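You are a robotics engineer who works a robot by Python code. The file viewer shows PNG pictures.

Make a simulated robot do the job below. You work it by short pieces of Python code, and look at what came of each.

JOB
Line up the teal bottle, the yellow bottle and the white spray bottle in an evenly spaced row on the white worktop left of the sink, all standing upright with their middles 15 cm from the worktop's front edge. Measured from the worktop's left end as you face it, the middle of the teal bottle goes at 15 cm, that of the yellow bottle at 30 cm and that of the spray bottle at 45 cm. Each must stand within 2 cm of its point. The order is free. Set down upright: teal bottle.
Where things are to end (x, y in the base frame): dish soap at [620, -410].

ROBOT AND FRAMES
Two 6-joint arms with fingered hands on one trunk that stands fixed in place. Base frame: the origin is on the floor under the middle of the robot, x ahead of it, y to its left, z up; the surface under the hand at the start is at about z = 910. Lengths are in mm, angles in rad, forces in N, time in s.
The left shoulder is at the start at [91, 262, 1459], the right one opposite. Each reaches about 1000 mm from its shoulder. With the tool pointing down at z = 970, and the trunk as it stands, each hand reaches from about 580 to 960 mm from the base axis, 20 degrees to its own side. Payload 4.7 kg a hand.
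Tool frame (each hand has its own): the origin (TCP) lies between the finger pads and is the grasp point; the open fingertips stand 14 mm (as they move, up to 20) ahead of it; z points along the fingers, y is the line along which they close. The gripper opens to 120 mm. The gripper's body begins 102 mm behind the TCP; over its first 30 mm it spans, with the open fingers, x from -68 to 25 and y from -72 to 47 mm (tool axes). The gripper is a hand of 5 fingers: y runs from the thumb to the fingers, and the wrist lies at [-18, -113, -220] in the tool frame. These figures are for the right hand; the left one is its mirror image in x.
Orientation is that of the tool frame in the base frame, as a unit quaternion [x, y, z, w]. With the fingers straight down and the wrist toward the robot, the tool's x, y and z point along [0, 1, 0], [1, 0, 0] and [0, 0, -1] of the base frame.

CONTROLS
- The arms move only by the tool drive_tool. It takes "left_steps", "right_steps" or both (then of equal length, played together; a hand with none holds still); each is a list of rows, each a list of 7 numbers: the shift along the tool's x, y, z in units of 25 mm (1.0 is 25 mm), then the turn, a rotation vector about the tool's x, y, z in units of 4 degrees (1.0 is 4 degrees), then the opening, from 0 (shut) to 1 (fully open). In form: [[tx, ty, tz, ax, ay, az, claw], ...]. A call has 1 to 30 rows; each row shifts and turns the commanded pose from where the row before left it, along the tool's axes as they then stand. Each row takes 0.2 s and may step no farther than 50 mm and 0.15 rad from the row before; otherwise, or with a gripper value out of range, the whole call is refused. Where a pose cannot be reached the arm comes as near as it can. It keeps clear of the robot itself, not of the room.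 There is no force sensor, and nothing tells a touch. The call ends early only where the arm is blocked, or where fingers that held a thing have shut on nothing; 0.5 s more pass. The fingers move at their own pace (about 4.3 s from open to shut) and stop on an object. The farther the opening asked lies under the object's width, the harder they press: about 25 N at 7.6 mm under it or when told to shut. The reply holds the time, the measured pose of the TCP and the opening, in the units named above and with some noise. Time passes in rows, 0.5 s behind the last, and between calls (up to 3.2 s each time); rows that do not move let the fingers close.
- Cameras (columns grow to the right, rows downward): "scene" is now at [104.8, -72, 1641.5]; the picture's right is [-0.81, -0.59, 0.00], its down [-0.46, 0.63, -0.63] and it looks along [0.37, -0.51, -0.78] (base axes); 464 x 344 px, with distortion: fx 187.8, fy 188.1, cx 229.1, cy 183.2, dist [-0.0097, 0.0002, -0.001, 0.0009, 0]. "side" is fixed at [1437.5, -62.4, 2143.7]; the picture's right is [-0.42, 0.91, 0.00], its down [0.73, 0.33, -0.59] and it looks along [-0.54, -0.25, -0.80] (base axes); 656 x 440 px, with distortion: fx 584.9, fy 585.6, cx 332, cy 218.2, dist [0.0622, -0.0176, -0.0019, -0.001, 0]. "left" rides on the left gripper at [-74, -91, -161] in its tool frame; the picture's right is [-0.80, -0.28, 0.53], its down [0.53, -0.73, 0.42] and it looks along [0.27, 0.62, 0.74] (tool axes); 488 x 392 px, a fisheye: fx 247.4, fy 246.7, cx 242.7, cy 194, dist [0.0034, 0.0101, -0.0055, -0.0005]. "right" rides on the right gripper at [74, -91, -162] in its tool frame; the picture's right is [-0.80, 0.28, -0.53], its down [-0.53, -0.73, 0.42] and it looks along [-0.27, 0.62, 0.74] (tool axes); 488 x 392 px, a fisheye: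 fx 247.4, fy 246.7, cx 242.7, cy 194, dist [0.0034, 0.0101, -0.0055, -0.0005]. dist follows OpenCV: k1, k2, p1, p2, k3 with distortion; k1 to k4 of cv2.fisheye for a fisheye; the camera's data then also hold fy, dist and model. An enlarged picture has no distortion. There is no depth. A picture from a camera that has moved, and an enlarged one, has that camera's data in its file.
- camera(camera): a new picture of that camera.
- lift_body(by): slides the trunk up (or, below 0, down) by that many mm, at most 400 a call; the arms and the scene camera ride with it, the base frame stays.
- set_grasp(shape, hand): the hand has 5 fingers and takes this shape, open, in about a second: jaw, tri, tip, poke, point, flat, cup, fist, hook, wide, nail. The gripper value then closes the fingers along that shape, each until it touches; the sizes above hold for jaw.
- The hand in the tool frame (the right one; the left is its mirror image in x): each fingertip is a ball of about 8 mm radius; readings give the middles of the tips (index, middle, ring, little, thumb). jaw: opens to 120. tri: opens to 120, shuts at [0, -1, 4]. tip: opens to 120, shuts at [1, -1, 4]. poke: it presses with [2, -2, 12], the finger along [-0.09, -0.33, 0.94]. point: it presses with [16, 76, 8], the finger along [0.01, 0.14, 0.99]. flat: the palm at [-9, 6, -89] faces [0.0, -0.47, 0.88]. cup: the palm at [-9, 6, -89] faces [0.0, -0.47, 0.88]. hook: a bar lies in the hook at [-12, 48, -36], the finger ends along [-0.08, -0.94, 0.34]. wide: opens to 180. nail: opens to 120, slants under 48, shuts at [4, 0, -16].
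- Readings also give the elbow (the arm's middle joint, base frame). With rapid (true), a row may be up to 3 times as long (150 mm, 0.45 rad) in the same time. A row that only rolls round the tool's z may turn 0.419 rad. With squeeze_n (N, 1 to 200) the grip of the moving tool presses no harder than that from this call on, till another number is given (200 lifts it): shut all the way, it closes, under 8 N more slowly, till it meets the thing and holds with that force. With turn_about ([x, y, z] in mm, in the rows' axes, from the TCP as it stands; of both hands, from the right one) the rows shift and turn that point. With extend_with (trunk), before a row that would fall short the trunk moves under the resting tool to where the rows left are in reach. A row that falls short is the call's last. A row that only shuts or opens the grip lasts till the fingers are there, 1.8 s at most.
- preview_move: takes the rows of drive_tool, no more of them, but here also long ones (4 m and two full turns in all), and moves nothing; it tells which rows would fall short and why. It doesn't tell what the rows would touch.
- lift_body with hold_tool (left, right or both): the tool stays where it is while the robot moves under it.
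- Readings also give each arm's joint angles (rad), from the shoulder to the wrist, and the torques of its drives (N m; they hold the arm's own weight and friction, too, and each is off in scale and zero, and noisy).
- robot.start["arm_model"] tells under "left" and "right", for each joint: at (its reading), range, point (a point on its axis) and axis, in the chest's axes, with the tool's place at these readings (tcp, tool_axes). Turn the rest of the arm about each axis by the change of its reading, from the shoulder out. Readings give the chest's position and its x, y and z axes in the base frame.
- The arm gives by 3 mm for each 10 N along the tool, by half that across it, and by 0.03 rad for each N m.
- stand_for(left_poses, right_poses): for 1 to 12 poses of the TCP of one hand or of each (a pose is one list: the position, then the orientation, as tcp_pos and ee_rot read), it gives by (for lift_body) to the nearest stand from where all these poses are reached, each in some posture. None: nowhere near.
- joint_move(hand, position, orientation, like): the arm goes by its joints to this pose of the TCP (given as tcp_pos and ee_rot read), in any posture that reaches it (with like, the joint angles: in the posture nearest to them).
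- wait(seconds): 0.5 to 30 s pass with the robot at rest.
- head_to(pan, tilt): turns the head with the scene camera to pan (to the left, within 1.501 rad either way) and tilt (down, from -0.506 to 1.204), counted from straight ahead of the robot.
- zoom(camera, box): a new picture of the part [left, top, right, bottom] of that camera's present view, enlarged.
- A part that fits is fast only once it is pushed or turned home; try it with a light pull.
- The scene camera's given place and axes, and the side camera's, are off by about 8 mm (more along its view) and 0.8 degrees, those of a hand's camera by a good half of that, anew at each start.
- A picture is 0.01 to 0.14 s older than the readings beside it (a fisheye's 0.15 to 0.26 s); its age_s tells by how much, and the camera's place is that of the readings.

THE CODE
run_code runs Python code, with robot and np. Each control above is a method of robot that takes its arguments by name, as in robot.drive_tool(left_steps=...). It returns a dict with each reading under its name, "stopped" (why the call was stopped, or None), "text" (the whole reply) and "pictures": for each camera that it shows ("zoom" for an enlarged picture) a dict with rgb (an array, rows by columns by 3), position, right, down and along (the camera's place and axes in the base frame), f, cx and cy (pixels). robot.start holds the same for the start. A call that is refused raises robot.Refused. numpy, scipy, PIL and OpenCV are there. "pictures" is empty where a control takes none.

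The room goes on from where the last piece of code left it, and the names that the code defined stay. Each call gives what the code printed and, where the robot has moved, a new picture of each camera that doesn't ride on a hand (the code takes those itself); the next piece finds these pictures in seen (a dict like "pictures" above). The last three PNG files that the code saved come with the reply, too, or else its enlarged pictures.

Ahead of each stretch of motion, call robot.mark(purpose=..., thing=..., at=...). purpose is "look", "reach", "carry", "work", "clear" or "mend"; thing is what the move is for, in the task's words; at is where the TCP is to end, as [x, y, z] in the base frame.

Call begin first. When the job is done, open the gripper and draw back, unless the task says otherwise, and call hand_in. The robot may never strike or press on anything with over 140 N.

Request:
begin()

```text
The code runs in /workdir/runs/start0.
t: 0.0
left_tcp_pos: [701.2, -103.1, 1342.6]
left_ee_rot: [0.707, 0.707, -0.001, 0.0]
left_grip_width: 119.7
left_shape: jaw
left_fingertips: [[-7.5, 68.3, 4.0], [13.3, 67.4, 4.6], [33.0, 69.0, 0.2], [50.8, 67.4, -22.1], [-0.3, -69.2, 3.3]]
left_joint angles: [1.237, -0.339, 0.0, 1.457, -0.335, -2.012, 0.38]
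left_joint torques: [26.88, 0.4, -0.11, 8.14, -0.18, 1.46, -0.16]
left_elbow: [423.7, 44.3, 1306.2]
right_tcp_pos: [467.1, -535.2, 1181.3]
right_ee_rot: [0.707, 0.707, 0.0, -0.001]
right_grip_width: 119.6
right_shape: jaw
right_fingertips: [[7.4, 68.7, 4.1], [-13.2, 68.0, 5.5], [-32.8, 69.3, -0.1], [-50.8, 66.6, -22.6], [0.1, -69.3, 2.9]]
right_joint angles: [-0.387, 1.855, 0.0, 2.213, 0.977, -0.62, 0.99]
right_joint torques: [7.92, 20.91, -1.21, -2.59, -0.75, 0.84, 0.18]
right_elbow: [88.2, -675.4, 1556.6]
trunk travel left (down, up): [-922.0, 18.0]
chest position: [6.2, -4.6, 1444.7]
chest axes: [[1.0, 0.0, -0.0036], [0.0, 1.0, 0.0031], [0.0036, -0.0031, 1.0]]
head pan, tilt: [-0.941, 0.887]
at 0 s; pictures: scene, side
```

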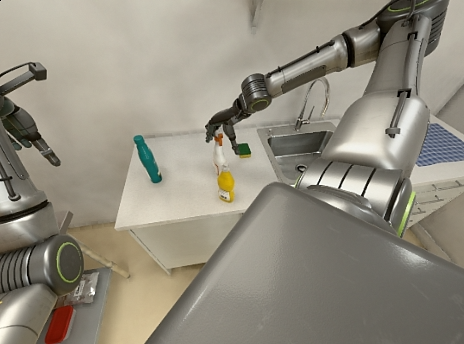

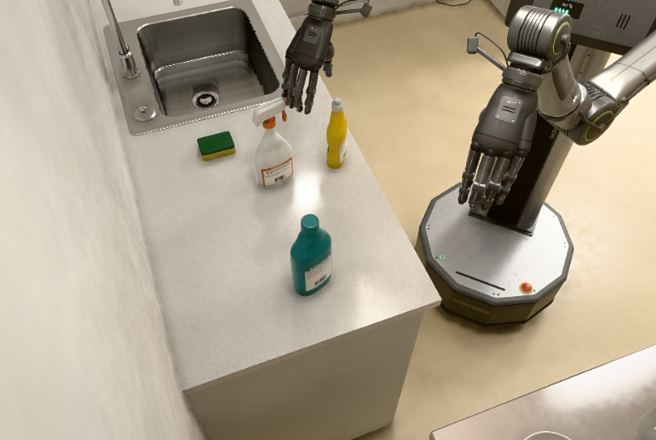

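```python
import json
s=robot.start
for k,v in s.items():
    if k not in('pictures','text'): print(k,v)
for k,p in s['pictures'].items():
    print(k,{a:b for a,b in p.items() if a!='rgb'})
from PIL import Image
def save(p,name,sc=1):
    im=Image.fromarray(np.asarray(p['rgb'] if isinstance(p,dict) else p).astype('uint8'))
    if sc!=1: im=im.resize((int(im.width*sc),int(im.height*sc)),Image.LANCZOS)
    im.save(name)
save(s['pictures']['side'],'side.png',2)
save(s['pictures']['scene'],'scene.png',3)
```

```text
stopped None
t 0.0
left_tcp_pos [701.2, -103.1, 1342.6]
left_ee_rot [0.707, 0.707, -0.001, 0.0]
left_grip_width 119.7
left_shape jaw
left_fingertips [[-7.5, 68.3, 4.0], [13.3, 67.4, 4.6], [33.0, 69.0, 0.2], [50.8, 67.4, -22.1], [-0.3, -69.2, 3.3]]
left_joint angles [1.237, -0.339, 0.0, 1.457, -0.335, -2.012, 0.38]
left_joint torques [26.88, 0.4, -0.11, 8.14, -0.18, 1.46, -0.16]
left_elbow [423.7, 44.3, 1306.2]
right_tcp_pos [467.1, -535.2, 1181.3]
right_ee_rot [0.707, 0.707, 0.0, -0.001]
right_grip_width 119.6
right_shape jaw
right_fingertips [[7.4, 68.7, 4.1], [-13.2, 68.0, 5.5], [-32.8, 69.3, -0.1], [-50.8, 66.6, -22.6], [0.1, -69.3, 2.9]]
right_joint angles [-0.387, 1.855, 0.0, 2.213, 0.977, -0.62, 0.99]
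right_joint torques [7.92, 20.91, -1.21, -2.59, -0.75, 0.84, 0.18]
right_elbow [88.2, -675.4, 1556.6]
trunk travel left (down, up) [-922.0, 18.0]
chest position [6.2, -4.6, 1444.7]
chest axes [[1.0, 0.0, -0.0036], [0.0, 1.0, 0.0031], [0.0036, -0.0031, 1.0]]
head pan, tilt [-0.941, 0.887]
arm_model {'left': {'at': [1.23657, -0.3379, 0.0, 1.45735, -0.33528, -2.01236, 0.38013], 'range': [[-1.15192, 2.96706], [-0.40143, 2.56563], [0.0, 0.0], [0.03491, 2.51327], [-2.86234, 2.86234], [-2.00713, 2.00713], [-3.00197, 3.00197]], 'point': [[64.8, 195.8, 0.0], [85.8, 267.0, 14.2], [183.2, 203.9, -40.1], [421.0, 47.8, -137.4], [487.0, -1.5, -65.5], [577.6, -74.8, 123.1], [610.9, -75.0, 79.3]], 'axis': [[0.0011, -0.9563, -0.2925], [0.3248, -0.2763, 0.9045], [0.0, 0.0, 0.0], [-0.5624, -0.8253, -0.0502], [-0.4088, 0.3303, -0.8507], [-0.2946, -0.9301, -0.2196], [-0.6062, 0.0042, 0.7953]], 'slides': [False, False, False, False, False, False, False], 'tcp': [692.2, -93.8, -96.5], 'tool_axes': [[-0.0005, 1.0, -0.0057], [1.0, 0.0006, 0.0056], [0.0056, -0.0057, -1.0]]}, 'right': {'at': [-0.38729, 1.85598, 0.0, 2.21343, 0.97738, -0.61924, 0.9903], 'range': [[-1.15192, 2.96706], [-0.40143, 2.56563], [0.0, 0.0], [0.03491, 2.51327], [-2.86234, 2.86234], [-2.00713, 2.00713], [-3.00197, 3.00197]], 'point': [[64.8, -186.8, 1.2], [56.4, -261.8, 2.9], [55.5, -384.6, 39.5], [83.6, -674.7, 113.2], [179.2, -651.2, 66.0], [344.7, -543.8, -35.3], [378.0, -544.0, -79.0]], 'axis': [[-0.0011, -0.9544, 0.2985], [-0.9272, 0.1128, 0.3572], [0.0, 0.0, 0.0], [0.3745, 0.2623, 0.8894], [0.7462, 0.4841, -0.457], [0.6657, -0.5454, 0.5092], [0.606, -0.003, -0.7954]], 'slides': [False, False, False, False, False, False, False], 'tcp': [459.2, -526.9, -255.1], 'tool_axes': [[-0.0011, 1.0, -0.0046], [1.0, 0.0011, 0.0053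], [0.0053, -0.0046, -1.0]]}}
scene {'position': array([ 104.8,  -72. , 1641.5]), 'right': array([-0.8075, -0.5898,  0.0011]), 'down': array([-0.4596,  0.6281, -0.6279]), 'along': array([ 0.3697, -0.5076, -0.7783]), 'f': 187.8, 'cx': 229.1, 'cy': 183.2, 'fy': 188.1, 'dist': array([-0.0097,  0.0002, -0.001 ,  0.0009,  0.    ]), 'model': 'radial', 'age_s': 0.021}
right {'position': array([ 377.3, -459.9, 1344.2]), 'right': array([ 0.282 , -0.804 ,  0.5236]), 'down': array([-0.7328, -0.5327, -0.4233]), 'along': array([ 0.6193, -0.2643, -0.7394]), 'f': 247.4, 'cx': 242.7, 'cy': 194.0, 'fy': 246.7, 'dist': array([ 0.0034,  0.0101, -0.0055, -0.0005]), 'model': 'fisheye', 'age_s': 0.215}
left {'position': array([ 610.3, -177.5, 1502.7]), 'right': array([-0.2812, -0.8034, -0.5248]), 'down': array([-0.7335,  0.5326, -0.4223]), 'along': array([ 0.6188,  0.2662, -0.739 ]), 'f': 247.4, 'cx': 242.7, 'cy': 194.0, 'fy': 246.7, 'dist': array([ 0.0034,  0.0101, -0.0055, -0.0005]), 'model': 'fisheye', 'age_s': 0.255}
side {'position': array([1437.5,  -62.4, 2143.7]), 'right': array([-0.4159,  0.9094,  0.    ]), 'down': array([ 0.7317,  0.3346, -0.5938]), 'along': array([-0.54  , -0.247 , -0.8046]), 'f': 584.9, 'cx': 332.0, 'cy': 218.2, 'fy': 585.6, 'dist': array([ 0.0622, -0.0176, -0.0019, -0.001 ,  0.    ]), 'model': 'radial', 'age_s': 0.064}
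at 0 s; pictures: side.png, scene.png
```

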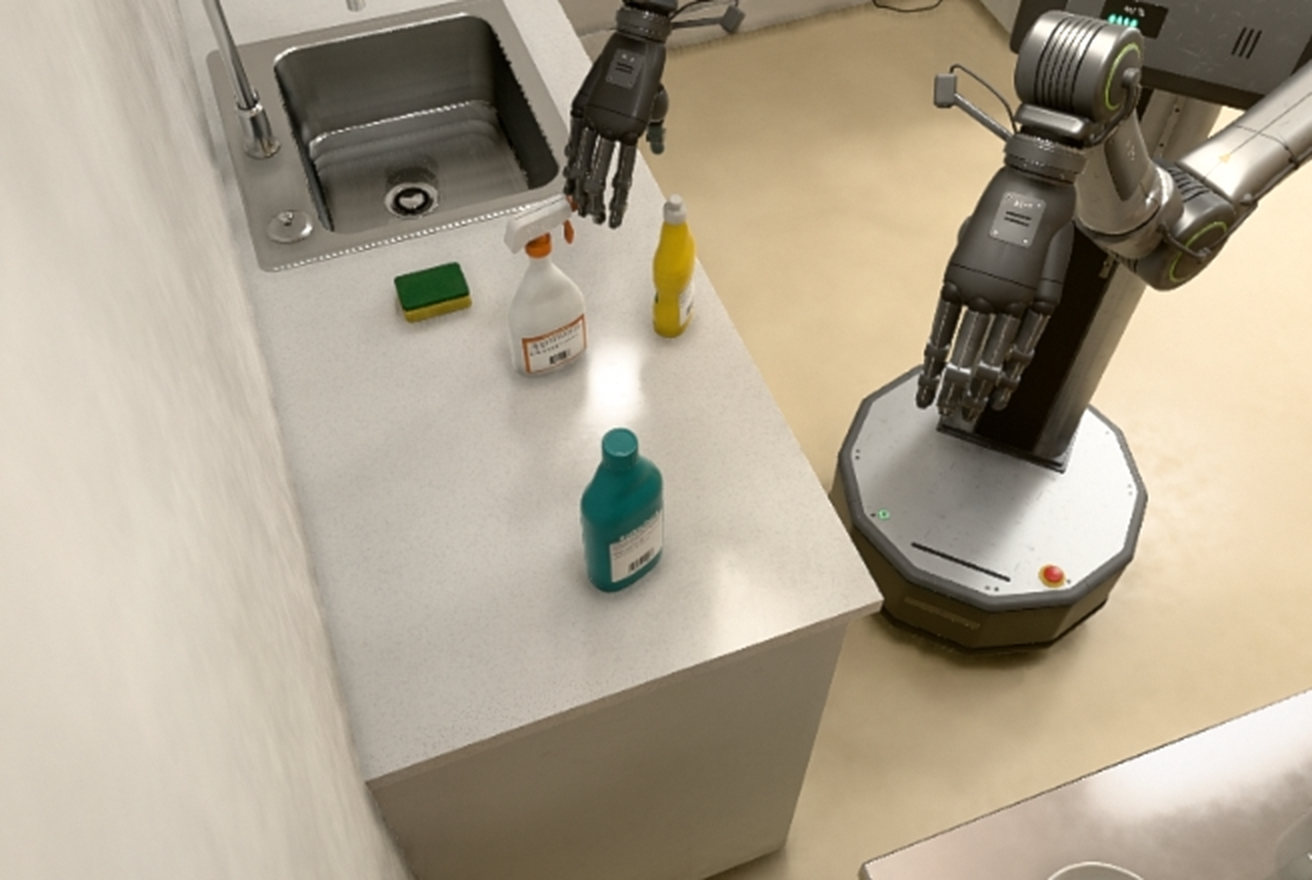

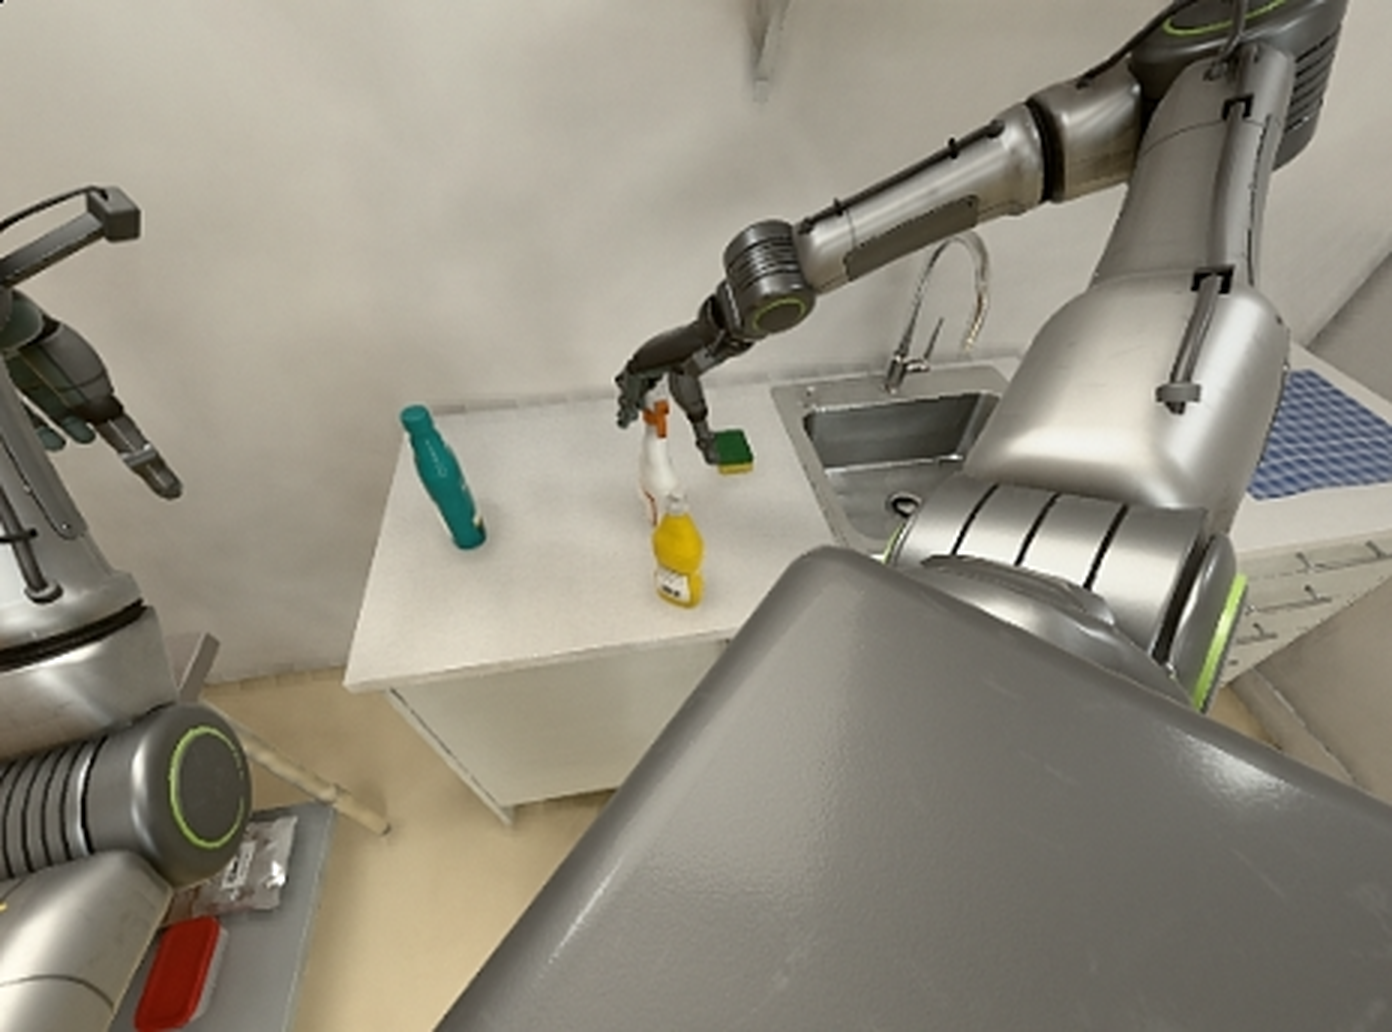

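```python
import cv2
from scipy.spatial.transform import Rotation as R
def ray(p,u,v):
    K=np.array([[p['f'],0,p['cx']],[0,p.get('fy',p['f']),p['cy']],[0,0,1.]])
    pt=np.array([[[u,v]]],float)
    m=p.get('model')
    if m=='fisheye': n=cv2.fisheye.undistortPoints(pt,K,np.array(p['dist'],float))[0,0]
    elif m=='radial': n=cv2.undistortPoints(pt,K,np.array(p['dist'],float))[0,0]
    else: n=np.array([(u-K[0,2])/K[0,0],(v-K[1,2])/K[1,1]])
    d=np.array(p['right'])*n[0]+np.array(p['down'])*n[1]+np.array(p['along'])
    return np.array(p['position'],float),d/np.linalg.norm(d)
def onz(p,u,v,z=910):
    o,d=ray(p,u,v); return o+d*(z-o[2])/d[2]
def proj(p,X):
    X=np.atleast_2d(np.array(X,float))-np.array(p['position'])
    c=np.stack([X@p['right'],X@p['down'],X@p['along']],1)
    K=np.array([[p['f'],0,p['cx']],[0,p.get('fy',p['f']),p['cy']],[0,0,1.]])
    m=p.get('model')
    if m=='fisheye': return cv2.fisheye.projectPoints(c[None],np.zeros(3),np.zeros(3),K,np.array(p['dist'],float))[0][0]
    if m=='radial': return cv2.projectPoints(c,np.zeros(3),np.zeros(3),K,np.array(p['dist'],float))[0][:,0]
    return c[:,:2]/c[:,2:]*[K[0,0],K[1,1]]+[K[0,2],K[1,2]]
def tri(*obs):
    A=np.zeros((3,3));b=np.zeros(3);rs=[]
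    for p,u,v in obs:
        o,d=ray(p,u,v);M=np.eye(3)-np.outer(d,d);A+=M;b+=M@o;rs.append((o,M))
    X=np.linalg.solve(A,b)
    return X,[round(float(np.linalg.norm(M@(X-o))),1) for o,M in rs]
np.set_printoptions(precision=3,suppress=True)
P0=s['pictures']
save(P0['right'],'r.png',2.5);save(P0['left'],'l.png',2.5)
for n,(u,v) in dict(corner=(440.5,300.5),back=(183,390.5),front=(350,133),front2=(280,0)).items(): print(n,onz(P0['side'],u,v))
for n,(u,v) in dict(corner=(115,227.5),back=(135,138),front=(240,210)).items(): print(n,onz(P0['scene'],u,v))
```

```text
corner [ 722.876 -106.464  910.   ]
back [1158.407 -540.334  910.   ]
front [ 305.77  -521.991  910.   ]
front2 [ -190.98  -1010.729   910.   ]
corner [699.458 -70.365 910.   ]
back [1138.101 -494.066  910.   ]
front [ 321.709 -453.276  910.   ]
at 0 s; pictures: r.png, l.png
```

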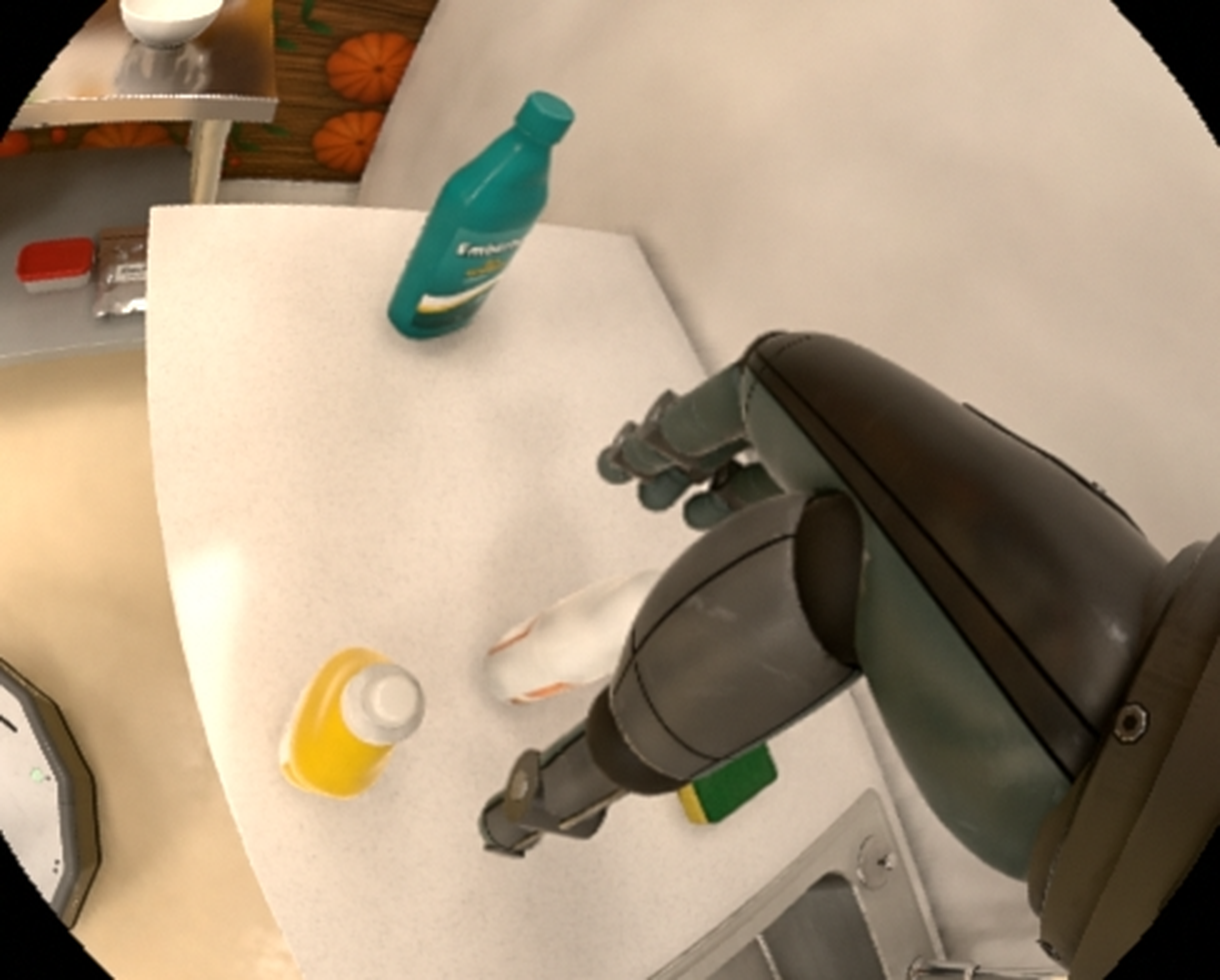

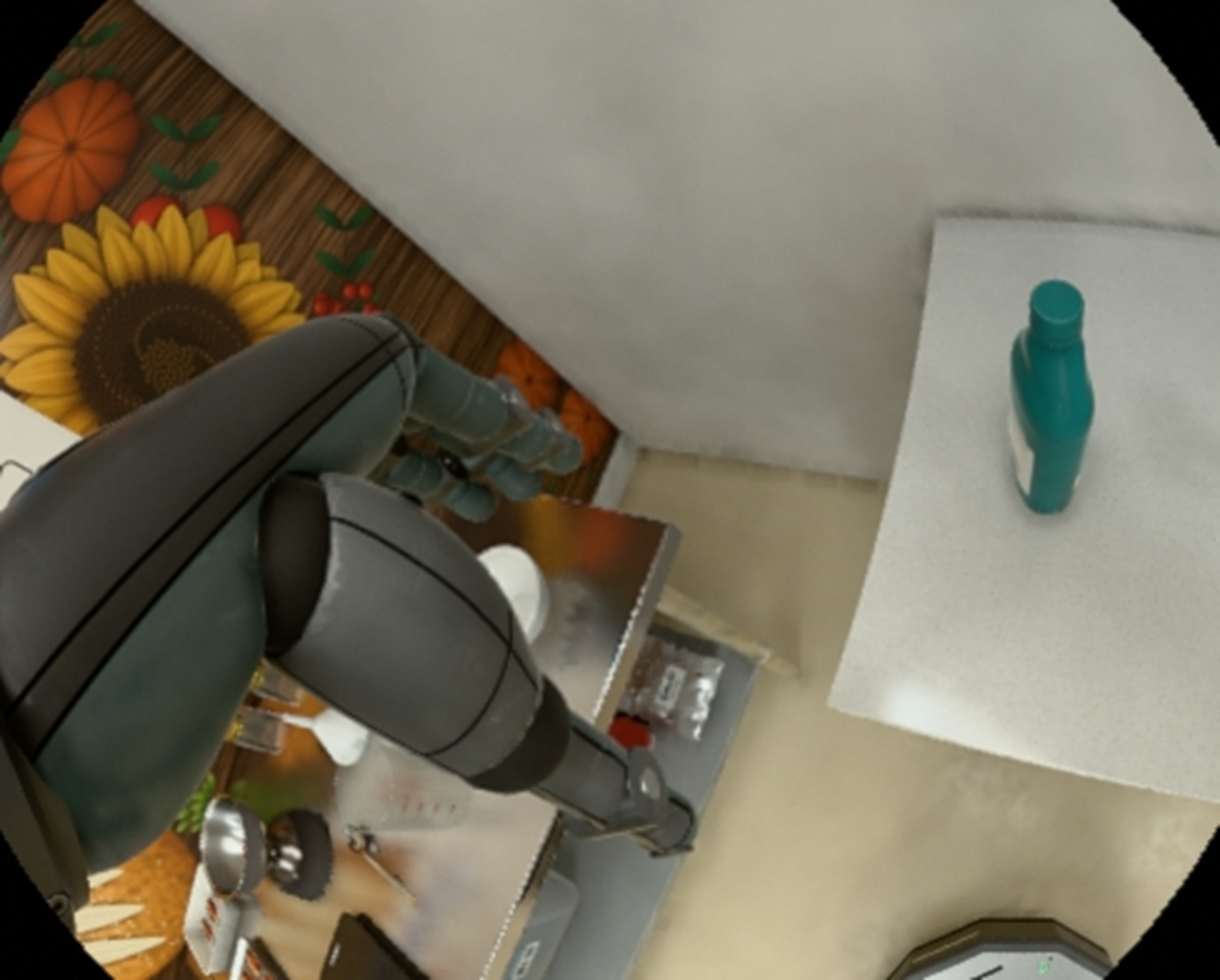

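```python
for n,(u,v) in dict(corner=(150/2.5,207/2.5),back=(634/2.5,235/2.5),front=(298/2.5,975/2.5)).items(): print(n,onz(P0['right'],u,v))
for n,(u,v) in dict(corner=(829/2.5,705/2.5),back=(936/2.5,219/2.5),front=(1215/2.5,801/2.5)).items(): print(n,onz(P0['left'],u,v))
Z={}
def zoom(name,cam,box,sc=1):
    r=robot.zoom(camera=cam,box=list(box));p=r['pictures']['zoom'];p['cam']=cam;Z[name]=p;save(p,name+'.png',sc)
    return p
p=zoom('s1','side',[180,70,380,220]);print({a:b for a,b in p.items() if a!='rgb'},p['rgb'].shape)
p=zoom('s2','side',[270,190,470,340])
p=zoom('s3','side',[100,0,300,150])
```

```text
corner [716.54  -89.212 910.   ]
back [1148.079 -519.53   910.   ]
front [ 263.577 -540.284  910.   ]
corner [728.984 -92.978 910.   ]
back [1176.806 -534.313  910.   ]
front [ 454.019 -366.7    910.   ]
{'position': array([1437.5,  -62.4, 2143.7]), 'right': array([-0.416,  0.909,  0.   ]), 'down': array([ 0.732,  0.335, -0.594]), 'along': array([-0.54 , -0.247, -0.805]), 'f': 1741.5, 'cx': 481.7, 'cy': 438.1, 'age_s': 0.064, 'cam': 'side'} (444, 656, 3)
at 0 s; pictures: s1.png, s2.png, s3.png
```

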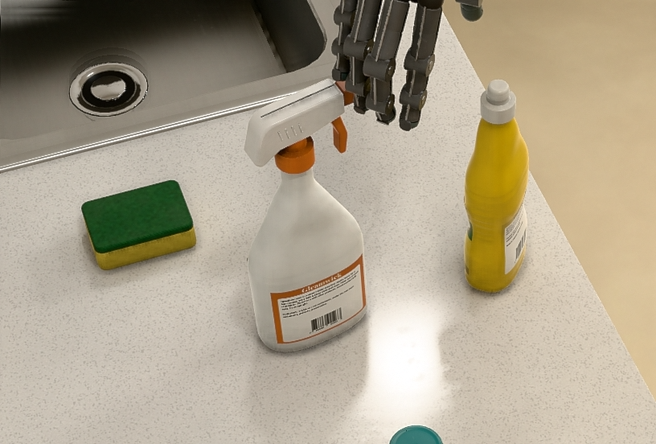

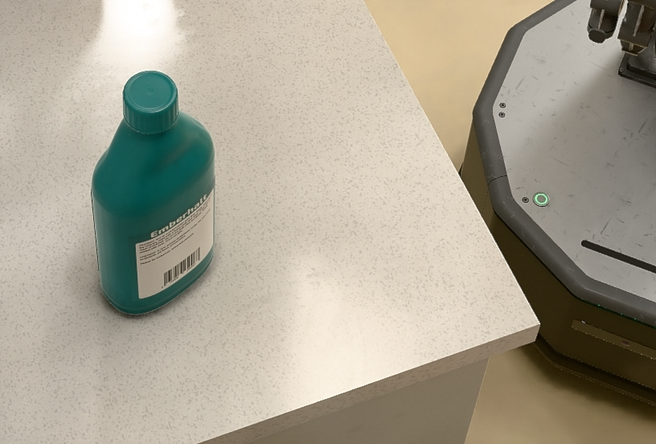

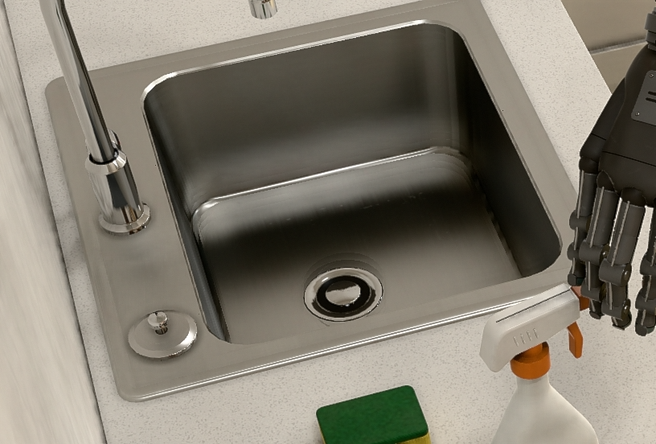

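```python
p=zoom('c1','scene',[100,125,240,235],2);print({a:b for a,b in p.items() if a!='rgb'},p['rgb'].shape)
p=zoom('c2','scene',[180,120,300,210],2)
p=zoom('s4','side',[150,290,350,440],2)
```

```text
{'position': array([ 104.8,  -72. , 1641.5]), 'right': array([-0.807, -0.59 ,  0.001]), 'down': array([-0.46 ,  0.628, -0.628]), 'along': array([ 0.37 , -0.508, -0.778]), 'f': 591.0, 'cx': 419.5, 'cy': 183.7, 'age_s': 0.021, 'cam': 'scene'} (348, 464, 3)
at 0 s; pictures: c1.png, c2.png, s4.png
```

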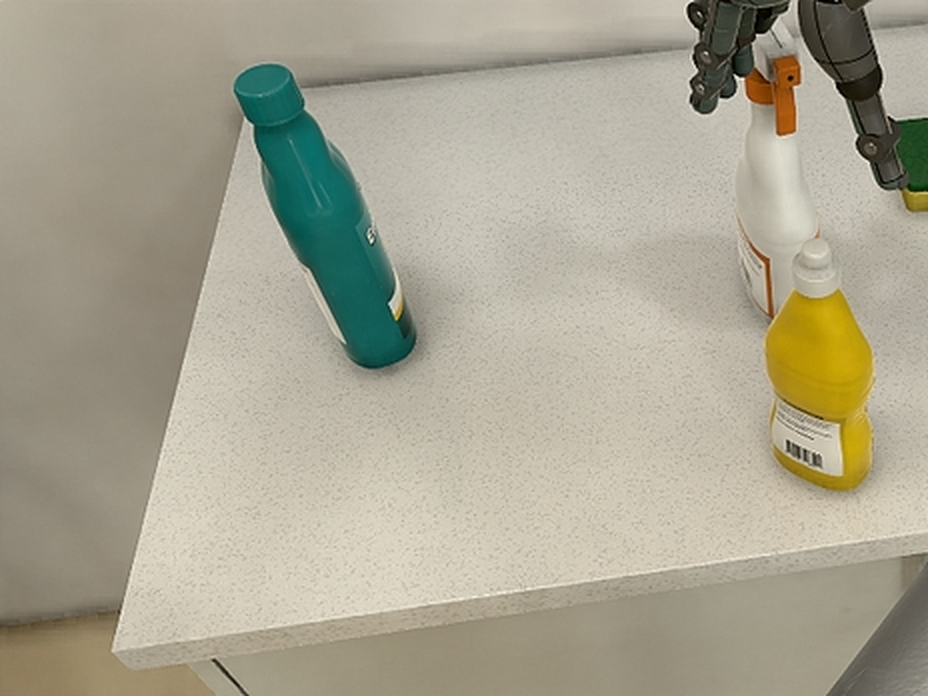

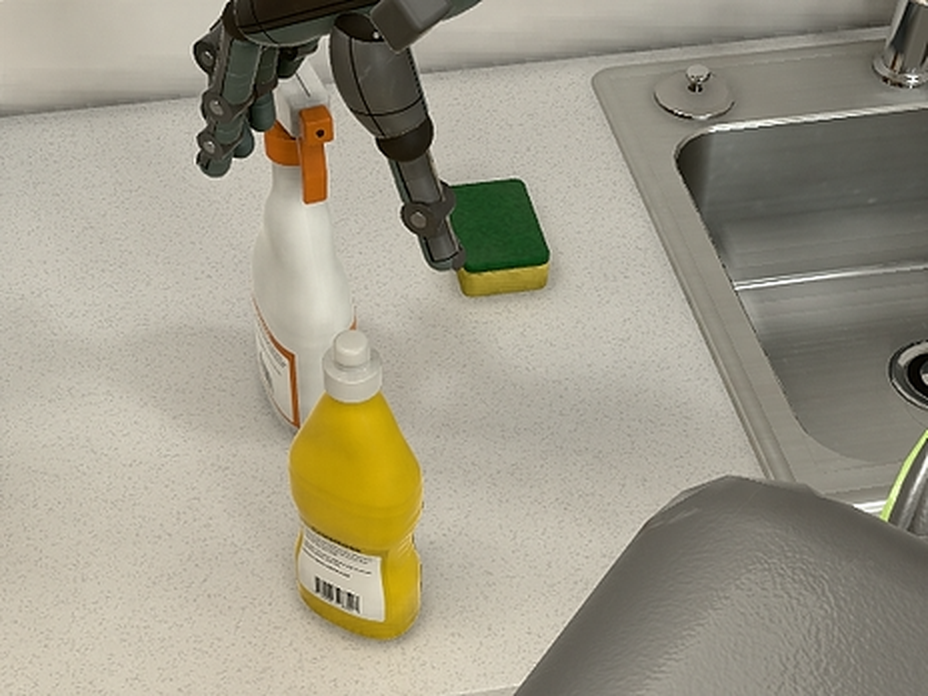

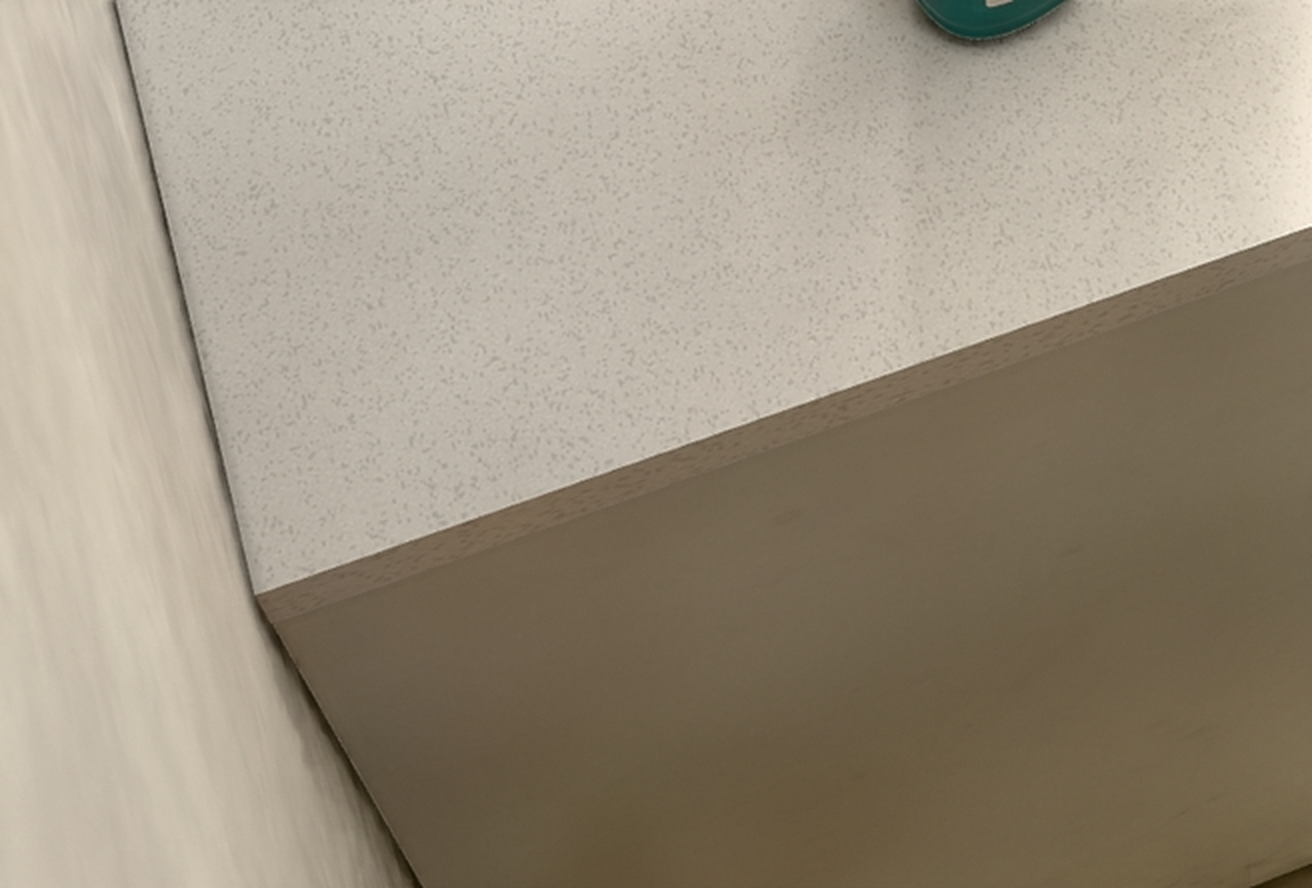

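```python
p=zoom('r1','right',[40,10,280,190],2);print({a:b for a,b in p.items() if a!='rgb'},p['rgb'].shape)
p=zoom('r2','right',[90,200,280,350],2)
p=zoom('r3','right',[240,270,400,392],2)
```

```text
{'position': array([ 377.3, -459.9, 1344.2]), 'right': array([ 0.282, -0.804,  0.524]), 'down': array([-0.733, -0.533, -0.423]), 'along': array([ 0.619, -0.264, -0.739]), 'f': 298.1, 'cx': 431.9, 'cy': 442.9, 'age_s': 0.215, 'cam': 'right'} (488, 488, 3)
at 0 s; pictures: r1.png, r2.png, r3.png
```

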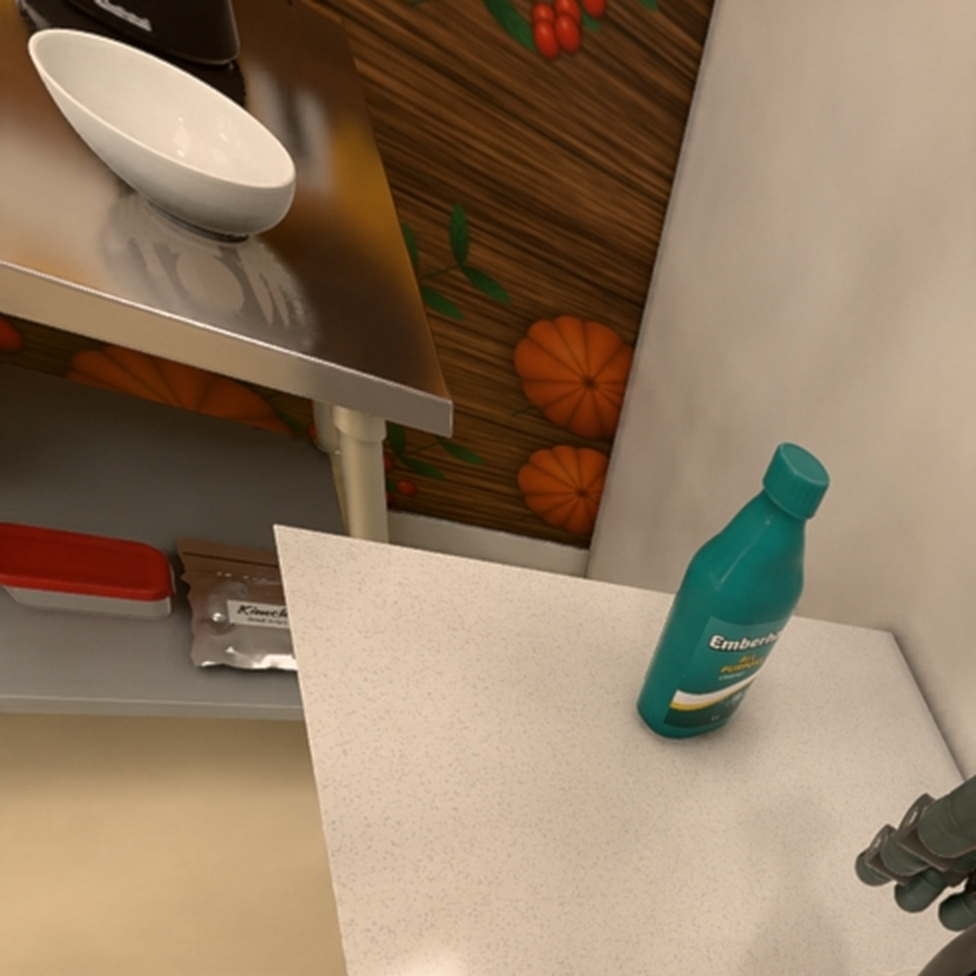

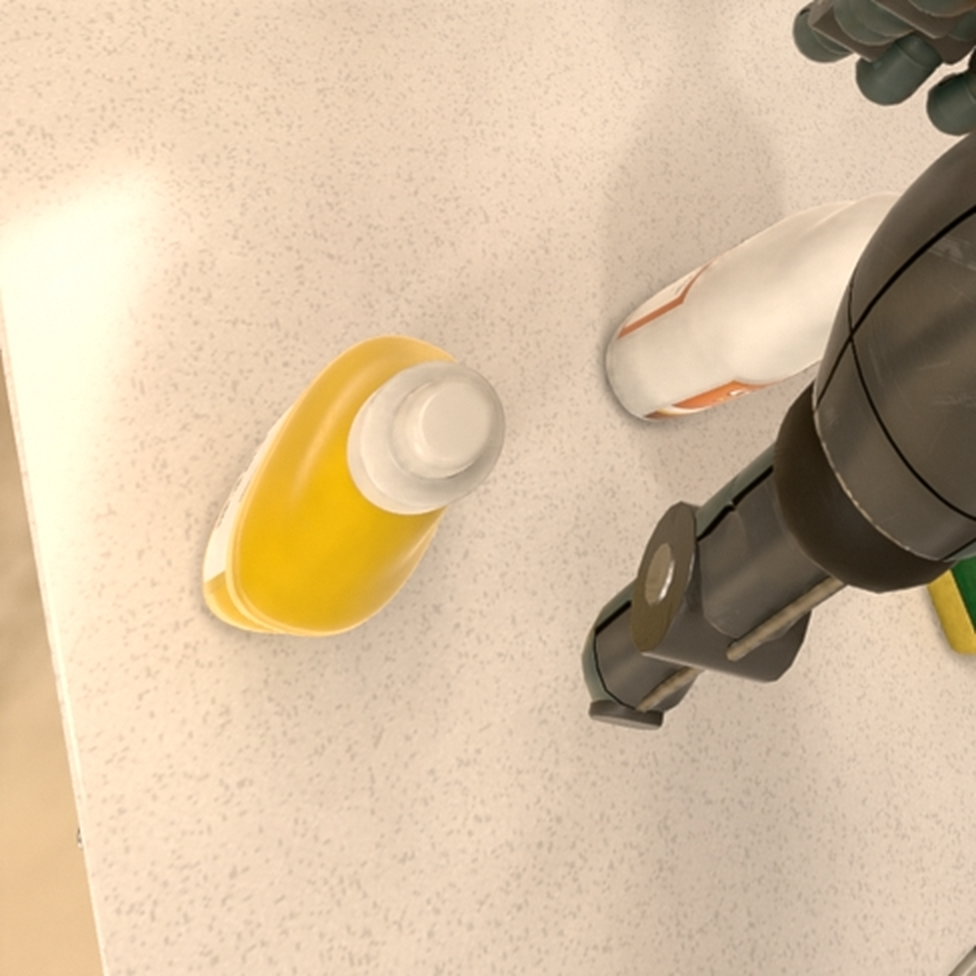

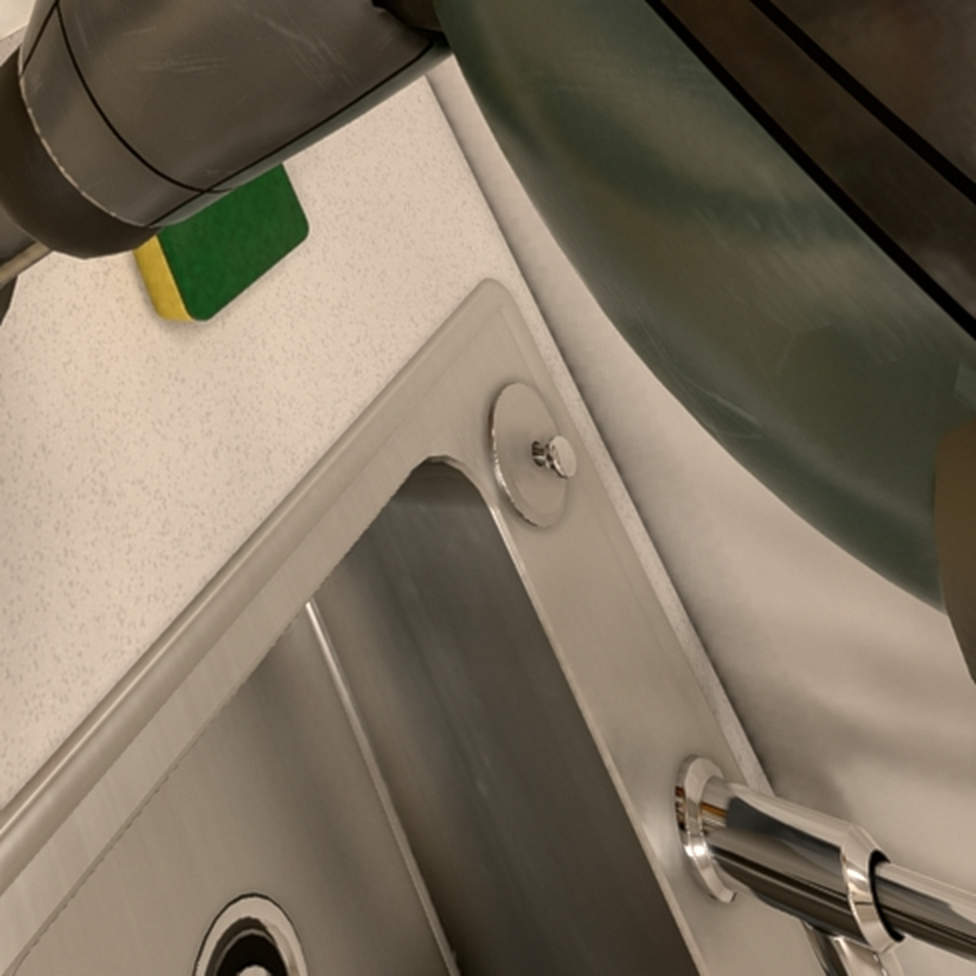

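```python
p=zoom('l1','left',[320,70,488,220],2);print({a:b for a,b in p.items() if a!='rgb'},p['rgb'].shape)
p=zoom('l2','left',[300,230,488,392],2)
```

```text
{'position': array([ 610.3, -177.5, 1502.7]), 'right': array([-0.281, -0.803, -0.525]), 'down': array([-0.734,  0.533, -0.422]), 'along': array([ 0.619,  0.266, -0.739]), 'f': 338.9, 'cx': -110.1, 'cy': 368.1, 'age_s': 0.255, 'cam': 'left'} (488, 488, 3)
at 0 s; pictures: l1.png, l2.png
```

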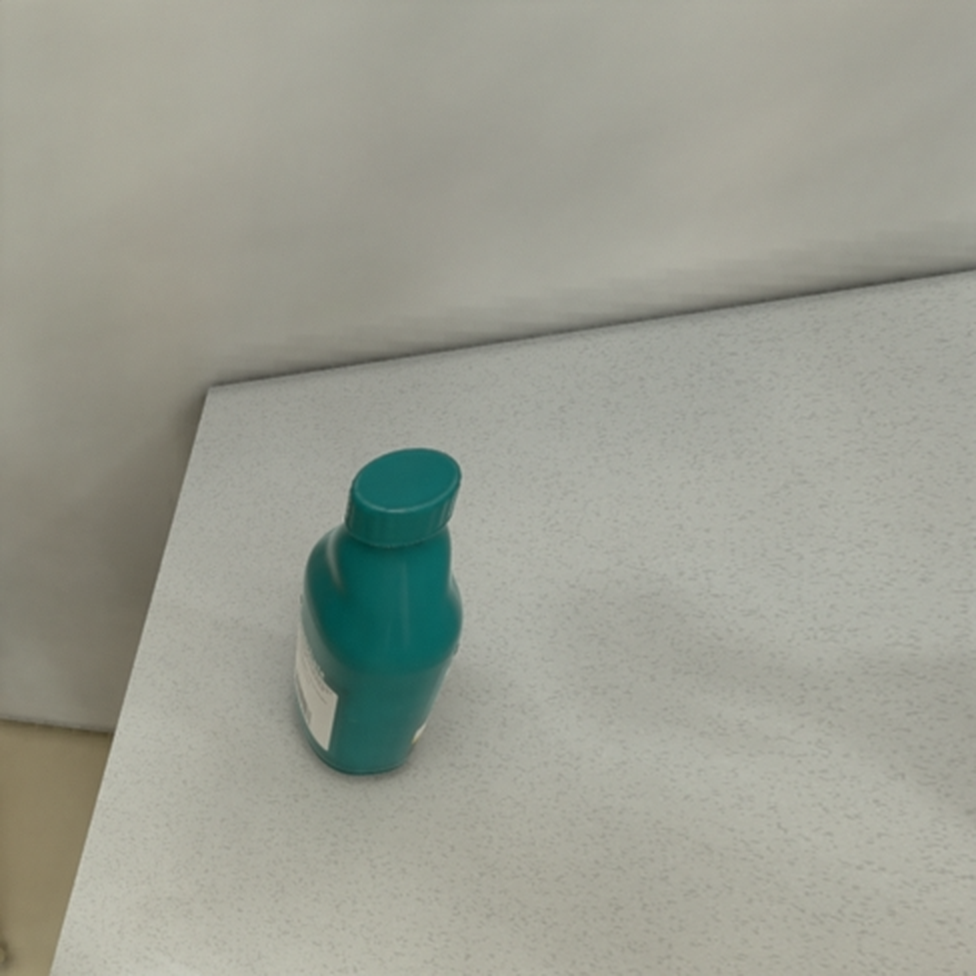

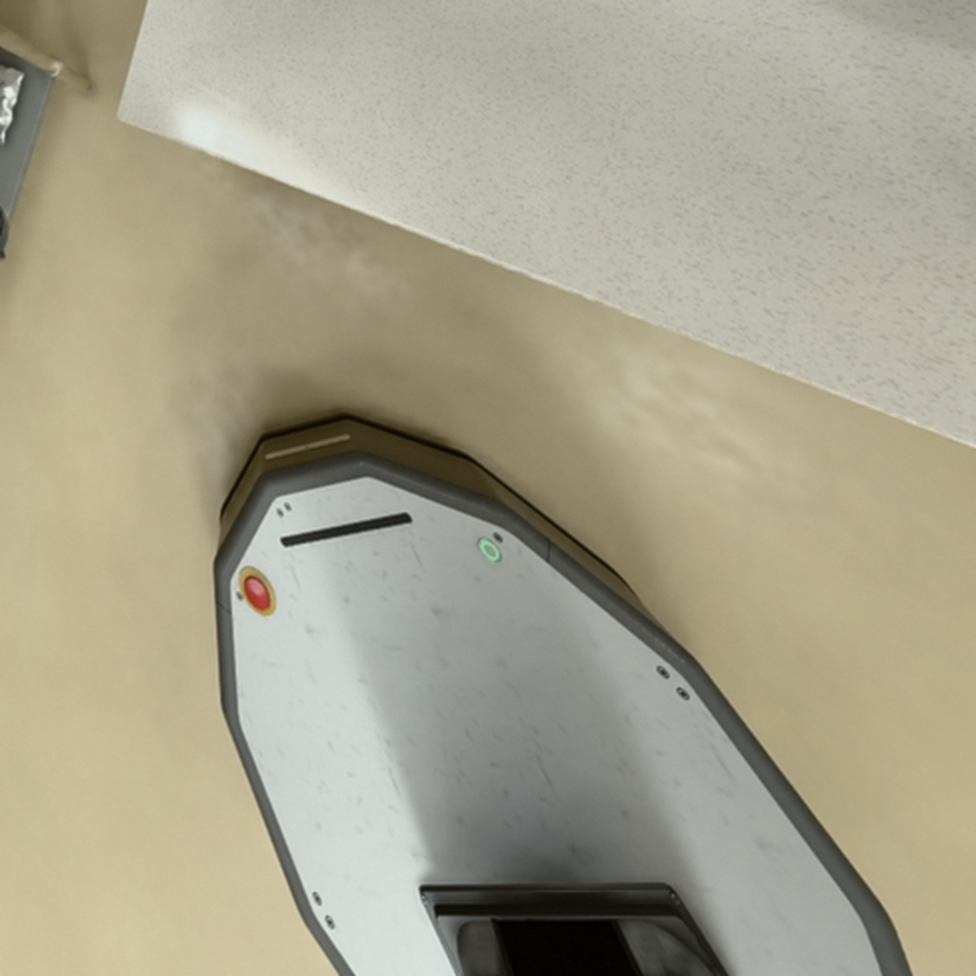

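```python
from scipy.optimize import least_squares
def h(u,v,k=2): return ((u+.5)/k-.5,(v+.5)/k-.5)
for k in P0: P0[k]['cam']=k; Z['0'+k]=P0[k]
obs={
'FL':[('s2',(540,323)),('c1',h(111,651)),('r1',h(274,525)),('l2',h(118,118))],
'BL':[('s4',h(255,595)),('r1',h(890,633)),('l1',h(209,387))],
'teal':[('s2',(150,91)),('c1',h(263.5,81)),('r1',h(803,466)),('l1',h(407,479))],
'yel':[('s1',(498.5,87)),('c2',h(351,341)),('r2',h(455,420))],
'plug':[('s3',(157,319)),('c2',h(698,72)),('r3',h(563,456))],
'btn':[('s2',(541,199)),('l2',h(490,550)),('0right',h(37,775,2.5))],
}
edge=[('s2',(364,0)),('s1',(655,414)),('s1',(448,20)),('s3',(561,0)),('s3',(610,92)),('c1',h(920,534)),('c1',h(500,595)),('r1',h(345,970)),('r2',h(104,970)),('r2',h(0,335)),('l2',h(970,446)),('l2',h(560,287))]
cams=['side','scene','right','left']
sig={'side':(8,.8),'scene':(8,.8),'right':(4,.45),'left':(4,.45)}
def corr(p,c):
    B=np.stack([p['right'],p['down'],p['along']],1)
    B2=B@R.from_rotvec(np.radians(c[3:])).as_matrix()
    q=dict(p);q['position']=np.array(p['position'])+B@c[:3];q['right'],q['down'],q['along']=B2.T
    return q
names=list(obs)
X0=np.array([tri(*[(Z[n],*uv) for n,uv in obs[k]])[0] for k in names])
print(dict(zip(names,X0)))
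def res(x):
    C=dict(zip(cams,x[:24].reshape(4,6)));X=dict(zip(names,x[25:].reshape(-1,3)));th=x[24];r=[]
    for k in names:
        for n,uv in obs[k]:
            o,d=ray(corr(Z[n],C[Z[n]['cam']]),*uv);v=X[k]-o
            r+=list(np.cross(v,d)/(0.7 if k!='btn' else 2))
    nrm=np.array([np.cos(th),np.sin(th),0])
    for n,uv in edge:
        r.append((onz(corr(Z[n],C[Z[n]['cam']]),*uv,X['FL'][2])-X['FL'])@nrm/1.)
    r.append(np.cross(X['BL']-X['FL'],nrm)[2]/.5);r.append((X['BL'][2]-X['FL'][2])/.3);r.append((X['FL'][2]-910)/4)
    for c in cams: r+=list(C[c][:3]/sig[c][0]*1.4)+list(C[c][3:]/sig[c][1]*1.4)
    return np.array(r)
sol=least_squares(res,np.r_[np.zeros(24),-np.pi/4,X0.ravel()])
C=dict(zip(cams,sol.x[:24].reshape(4,6)));X=dict(zip(names,sol.x[25:].reshape(-1,3)));th=sol.x[24]
print(C,X,np.degrees(th),sol.cost);print(sol.fun)
print(np.sqrt(np.diag(np.linalg.inv(sol.jac.T@sol.jac)))[24:])
nin=np.array([np.cos(th),np.sin(th),0]);al=np.array([nin[1],-nin[0],0])
for d in(150,300,450):print(X['FL']+al*d+nin*150)
for k in X: print(k,(X[k]-X['FL'])@al,(X[k]-X['FL'])@nin)
```

```text
{'FL': array([719.798, -87.155, 903.306]), 'BL': array([1162.644, -530.035,  912.026]), 'teal': array([ 807.031, -388.144, 1154.357]), 'yel': array([ 423.011, -496.245, 1126.324]), 'plug': array([  500.97 , -1091.614,   920.988]), 'btn': array([ 192.281, -169.61 ,  301.336])}
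{'side': array([ 4.384, -0.502, -2.844, -0.415,  0.418, -0.083]), 'scene': array([ 1.25 , -8.696,  1.767,  0.908,  0.147,  0.606]), 'right': array([ 2.384, -1.181, -4.099,  0.214,  0.487,  0.002]), 'left': array([ 2.549,  2.922,  5.032, -0.476, -0.01 ,  0.35 ])} {'FL': array([724.031, -87.41 , 909.695]), 'BL': array([1162.235, -524.402,  909.679]), 'teal': array([ 806.857, -386.883, 1160.378]), 'yel': array([ 425.668, -493.91 , 1134.671]), 'plug': array([  501.842, -1080.812,   936.139]), 'btn': array([ 180.984, -156.723,  266.749])} -44.96549351562172 34.26217436617493
[ 0.464  1.792 -0.31  -0.071 -0.296 -0.056 -0.045 -0.718 -0.645 -0.96
  0.594 -0.095  0.179 -0.537  0.163  0.307  0.338  0.5    0.019 -0.588
  0.366 -0.113  0.247 -0.01   0.1    0.319 -0.059  0.059  0.412  0.294
 -0.391 -0.674  0.193  0.428 -0.117 -0.378 -0.165 -0.128  0.001 -0.423
  0.045 -0.105  0.094 -0.103  0.015 -0.19  -0.176  0.143  0.083  0.171
 -0.233 -0.042  0.359  0.009  0.404 -0.286 -0.146 -0.4   -0.044  0.06
 -1.452  5.36  -1.223 -0.659  0.57  -0.513 -0.317 -0.739  0.128  0.477
 -1.298 -0.107 -0.968 -0.053 -0.076  0.767 -0.088 -0.498 -0.727  0.732
 -0.145  0.219 -1.522  0.309  1.589  0.258  1.06   0.835 -0.413 -1.435
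  0.665  1.516  0.006  0.892  1.023  1.761 -1.48  -0.032  1.088]
[0.003 2.239 2.509 2.571 3.242 3.222 2.587 2.232 2.265 2.019 2.13  2.307
 2.208 3.149 4.253 2.954 3.914 3.698 7.897]
[ 724.159 -299.542  909.695]
[ 618.156 -405.671  909.695]
[ 512.154 -511.801  909.695]
FL 0.0 0.0
BL -0.4839880604071582 618.8579055453931
teal 153.35516951295793 270.23393605109874
yel 498.45924218395083 76.16463466449706
plug 859.8807297692967 544.8127023479193
btn 432.8021930665631 -335.24135349338326
at 0 s; pictures: none, as the robot has not moved
```

```python
edge=[e for e in edge if e!=('s1',(655,414))]
sol=least_squares(res,sol.x)
C=dict(zip(cams,sol.x[:24].reshape(4,6)));X=dict(zip(names,sol.x[25:].reshape(-1,3)));th=sol.x[24]
print(C,X,np.degrees(th),sol.cost)
nin=np.array([np.cos(th),np.sin(th),0]);al=np.array([nin[1],-nin[0],0]);FL=X['FL']
for d in(150,300,450):print(X['FL']+al*d+nin*150)
def cz(n): return corr(Z[n],C[Z[n]['cam']])
zoom('s5','side',[215,90,335,195],2);zoom('s6','side',[285,88,395,175],2);zoom('s7','side',[255,205,365,300],2)
```

```text
{'side': array([ 3.846,  1.311, -2.268, -0.367,  0.406, -0.046]), 'scene': array([ 1.655, -8.092,  1.566,  0.945,  0.13 ,  0.623]), 'right': array([ 2.755, -0.782, -4.188,  0.233,  0.485,  0.007]), 'left': array([ 1.98 ,  2.922,  4.94 , -0.467,  0.024,  0.321])} {'FL': array([724.06 , -87.367, 909.662]), 'BL': array([1162.877, -524.84 ,  909.644]), 'teal': array([ 807.627, -387.254, 1160.02 ]), 'yel': array([ 425.84 , -494.542, 1133.787]), 'plug': array([  501.922, -1081.611,   935.878]), 'btn': array([ 181.079, -157.374,  266.568])} -44.95518589703542 16.89538596985482
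[ 724.226 -299.499  909.662]
[ 618.243 -405.648  909.662]
[ 512.26  -511.797  909.662]
at 0 s; pictures: s5.png, s6.png, s7.png
```

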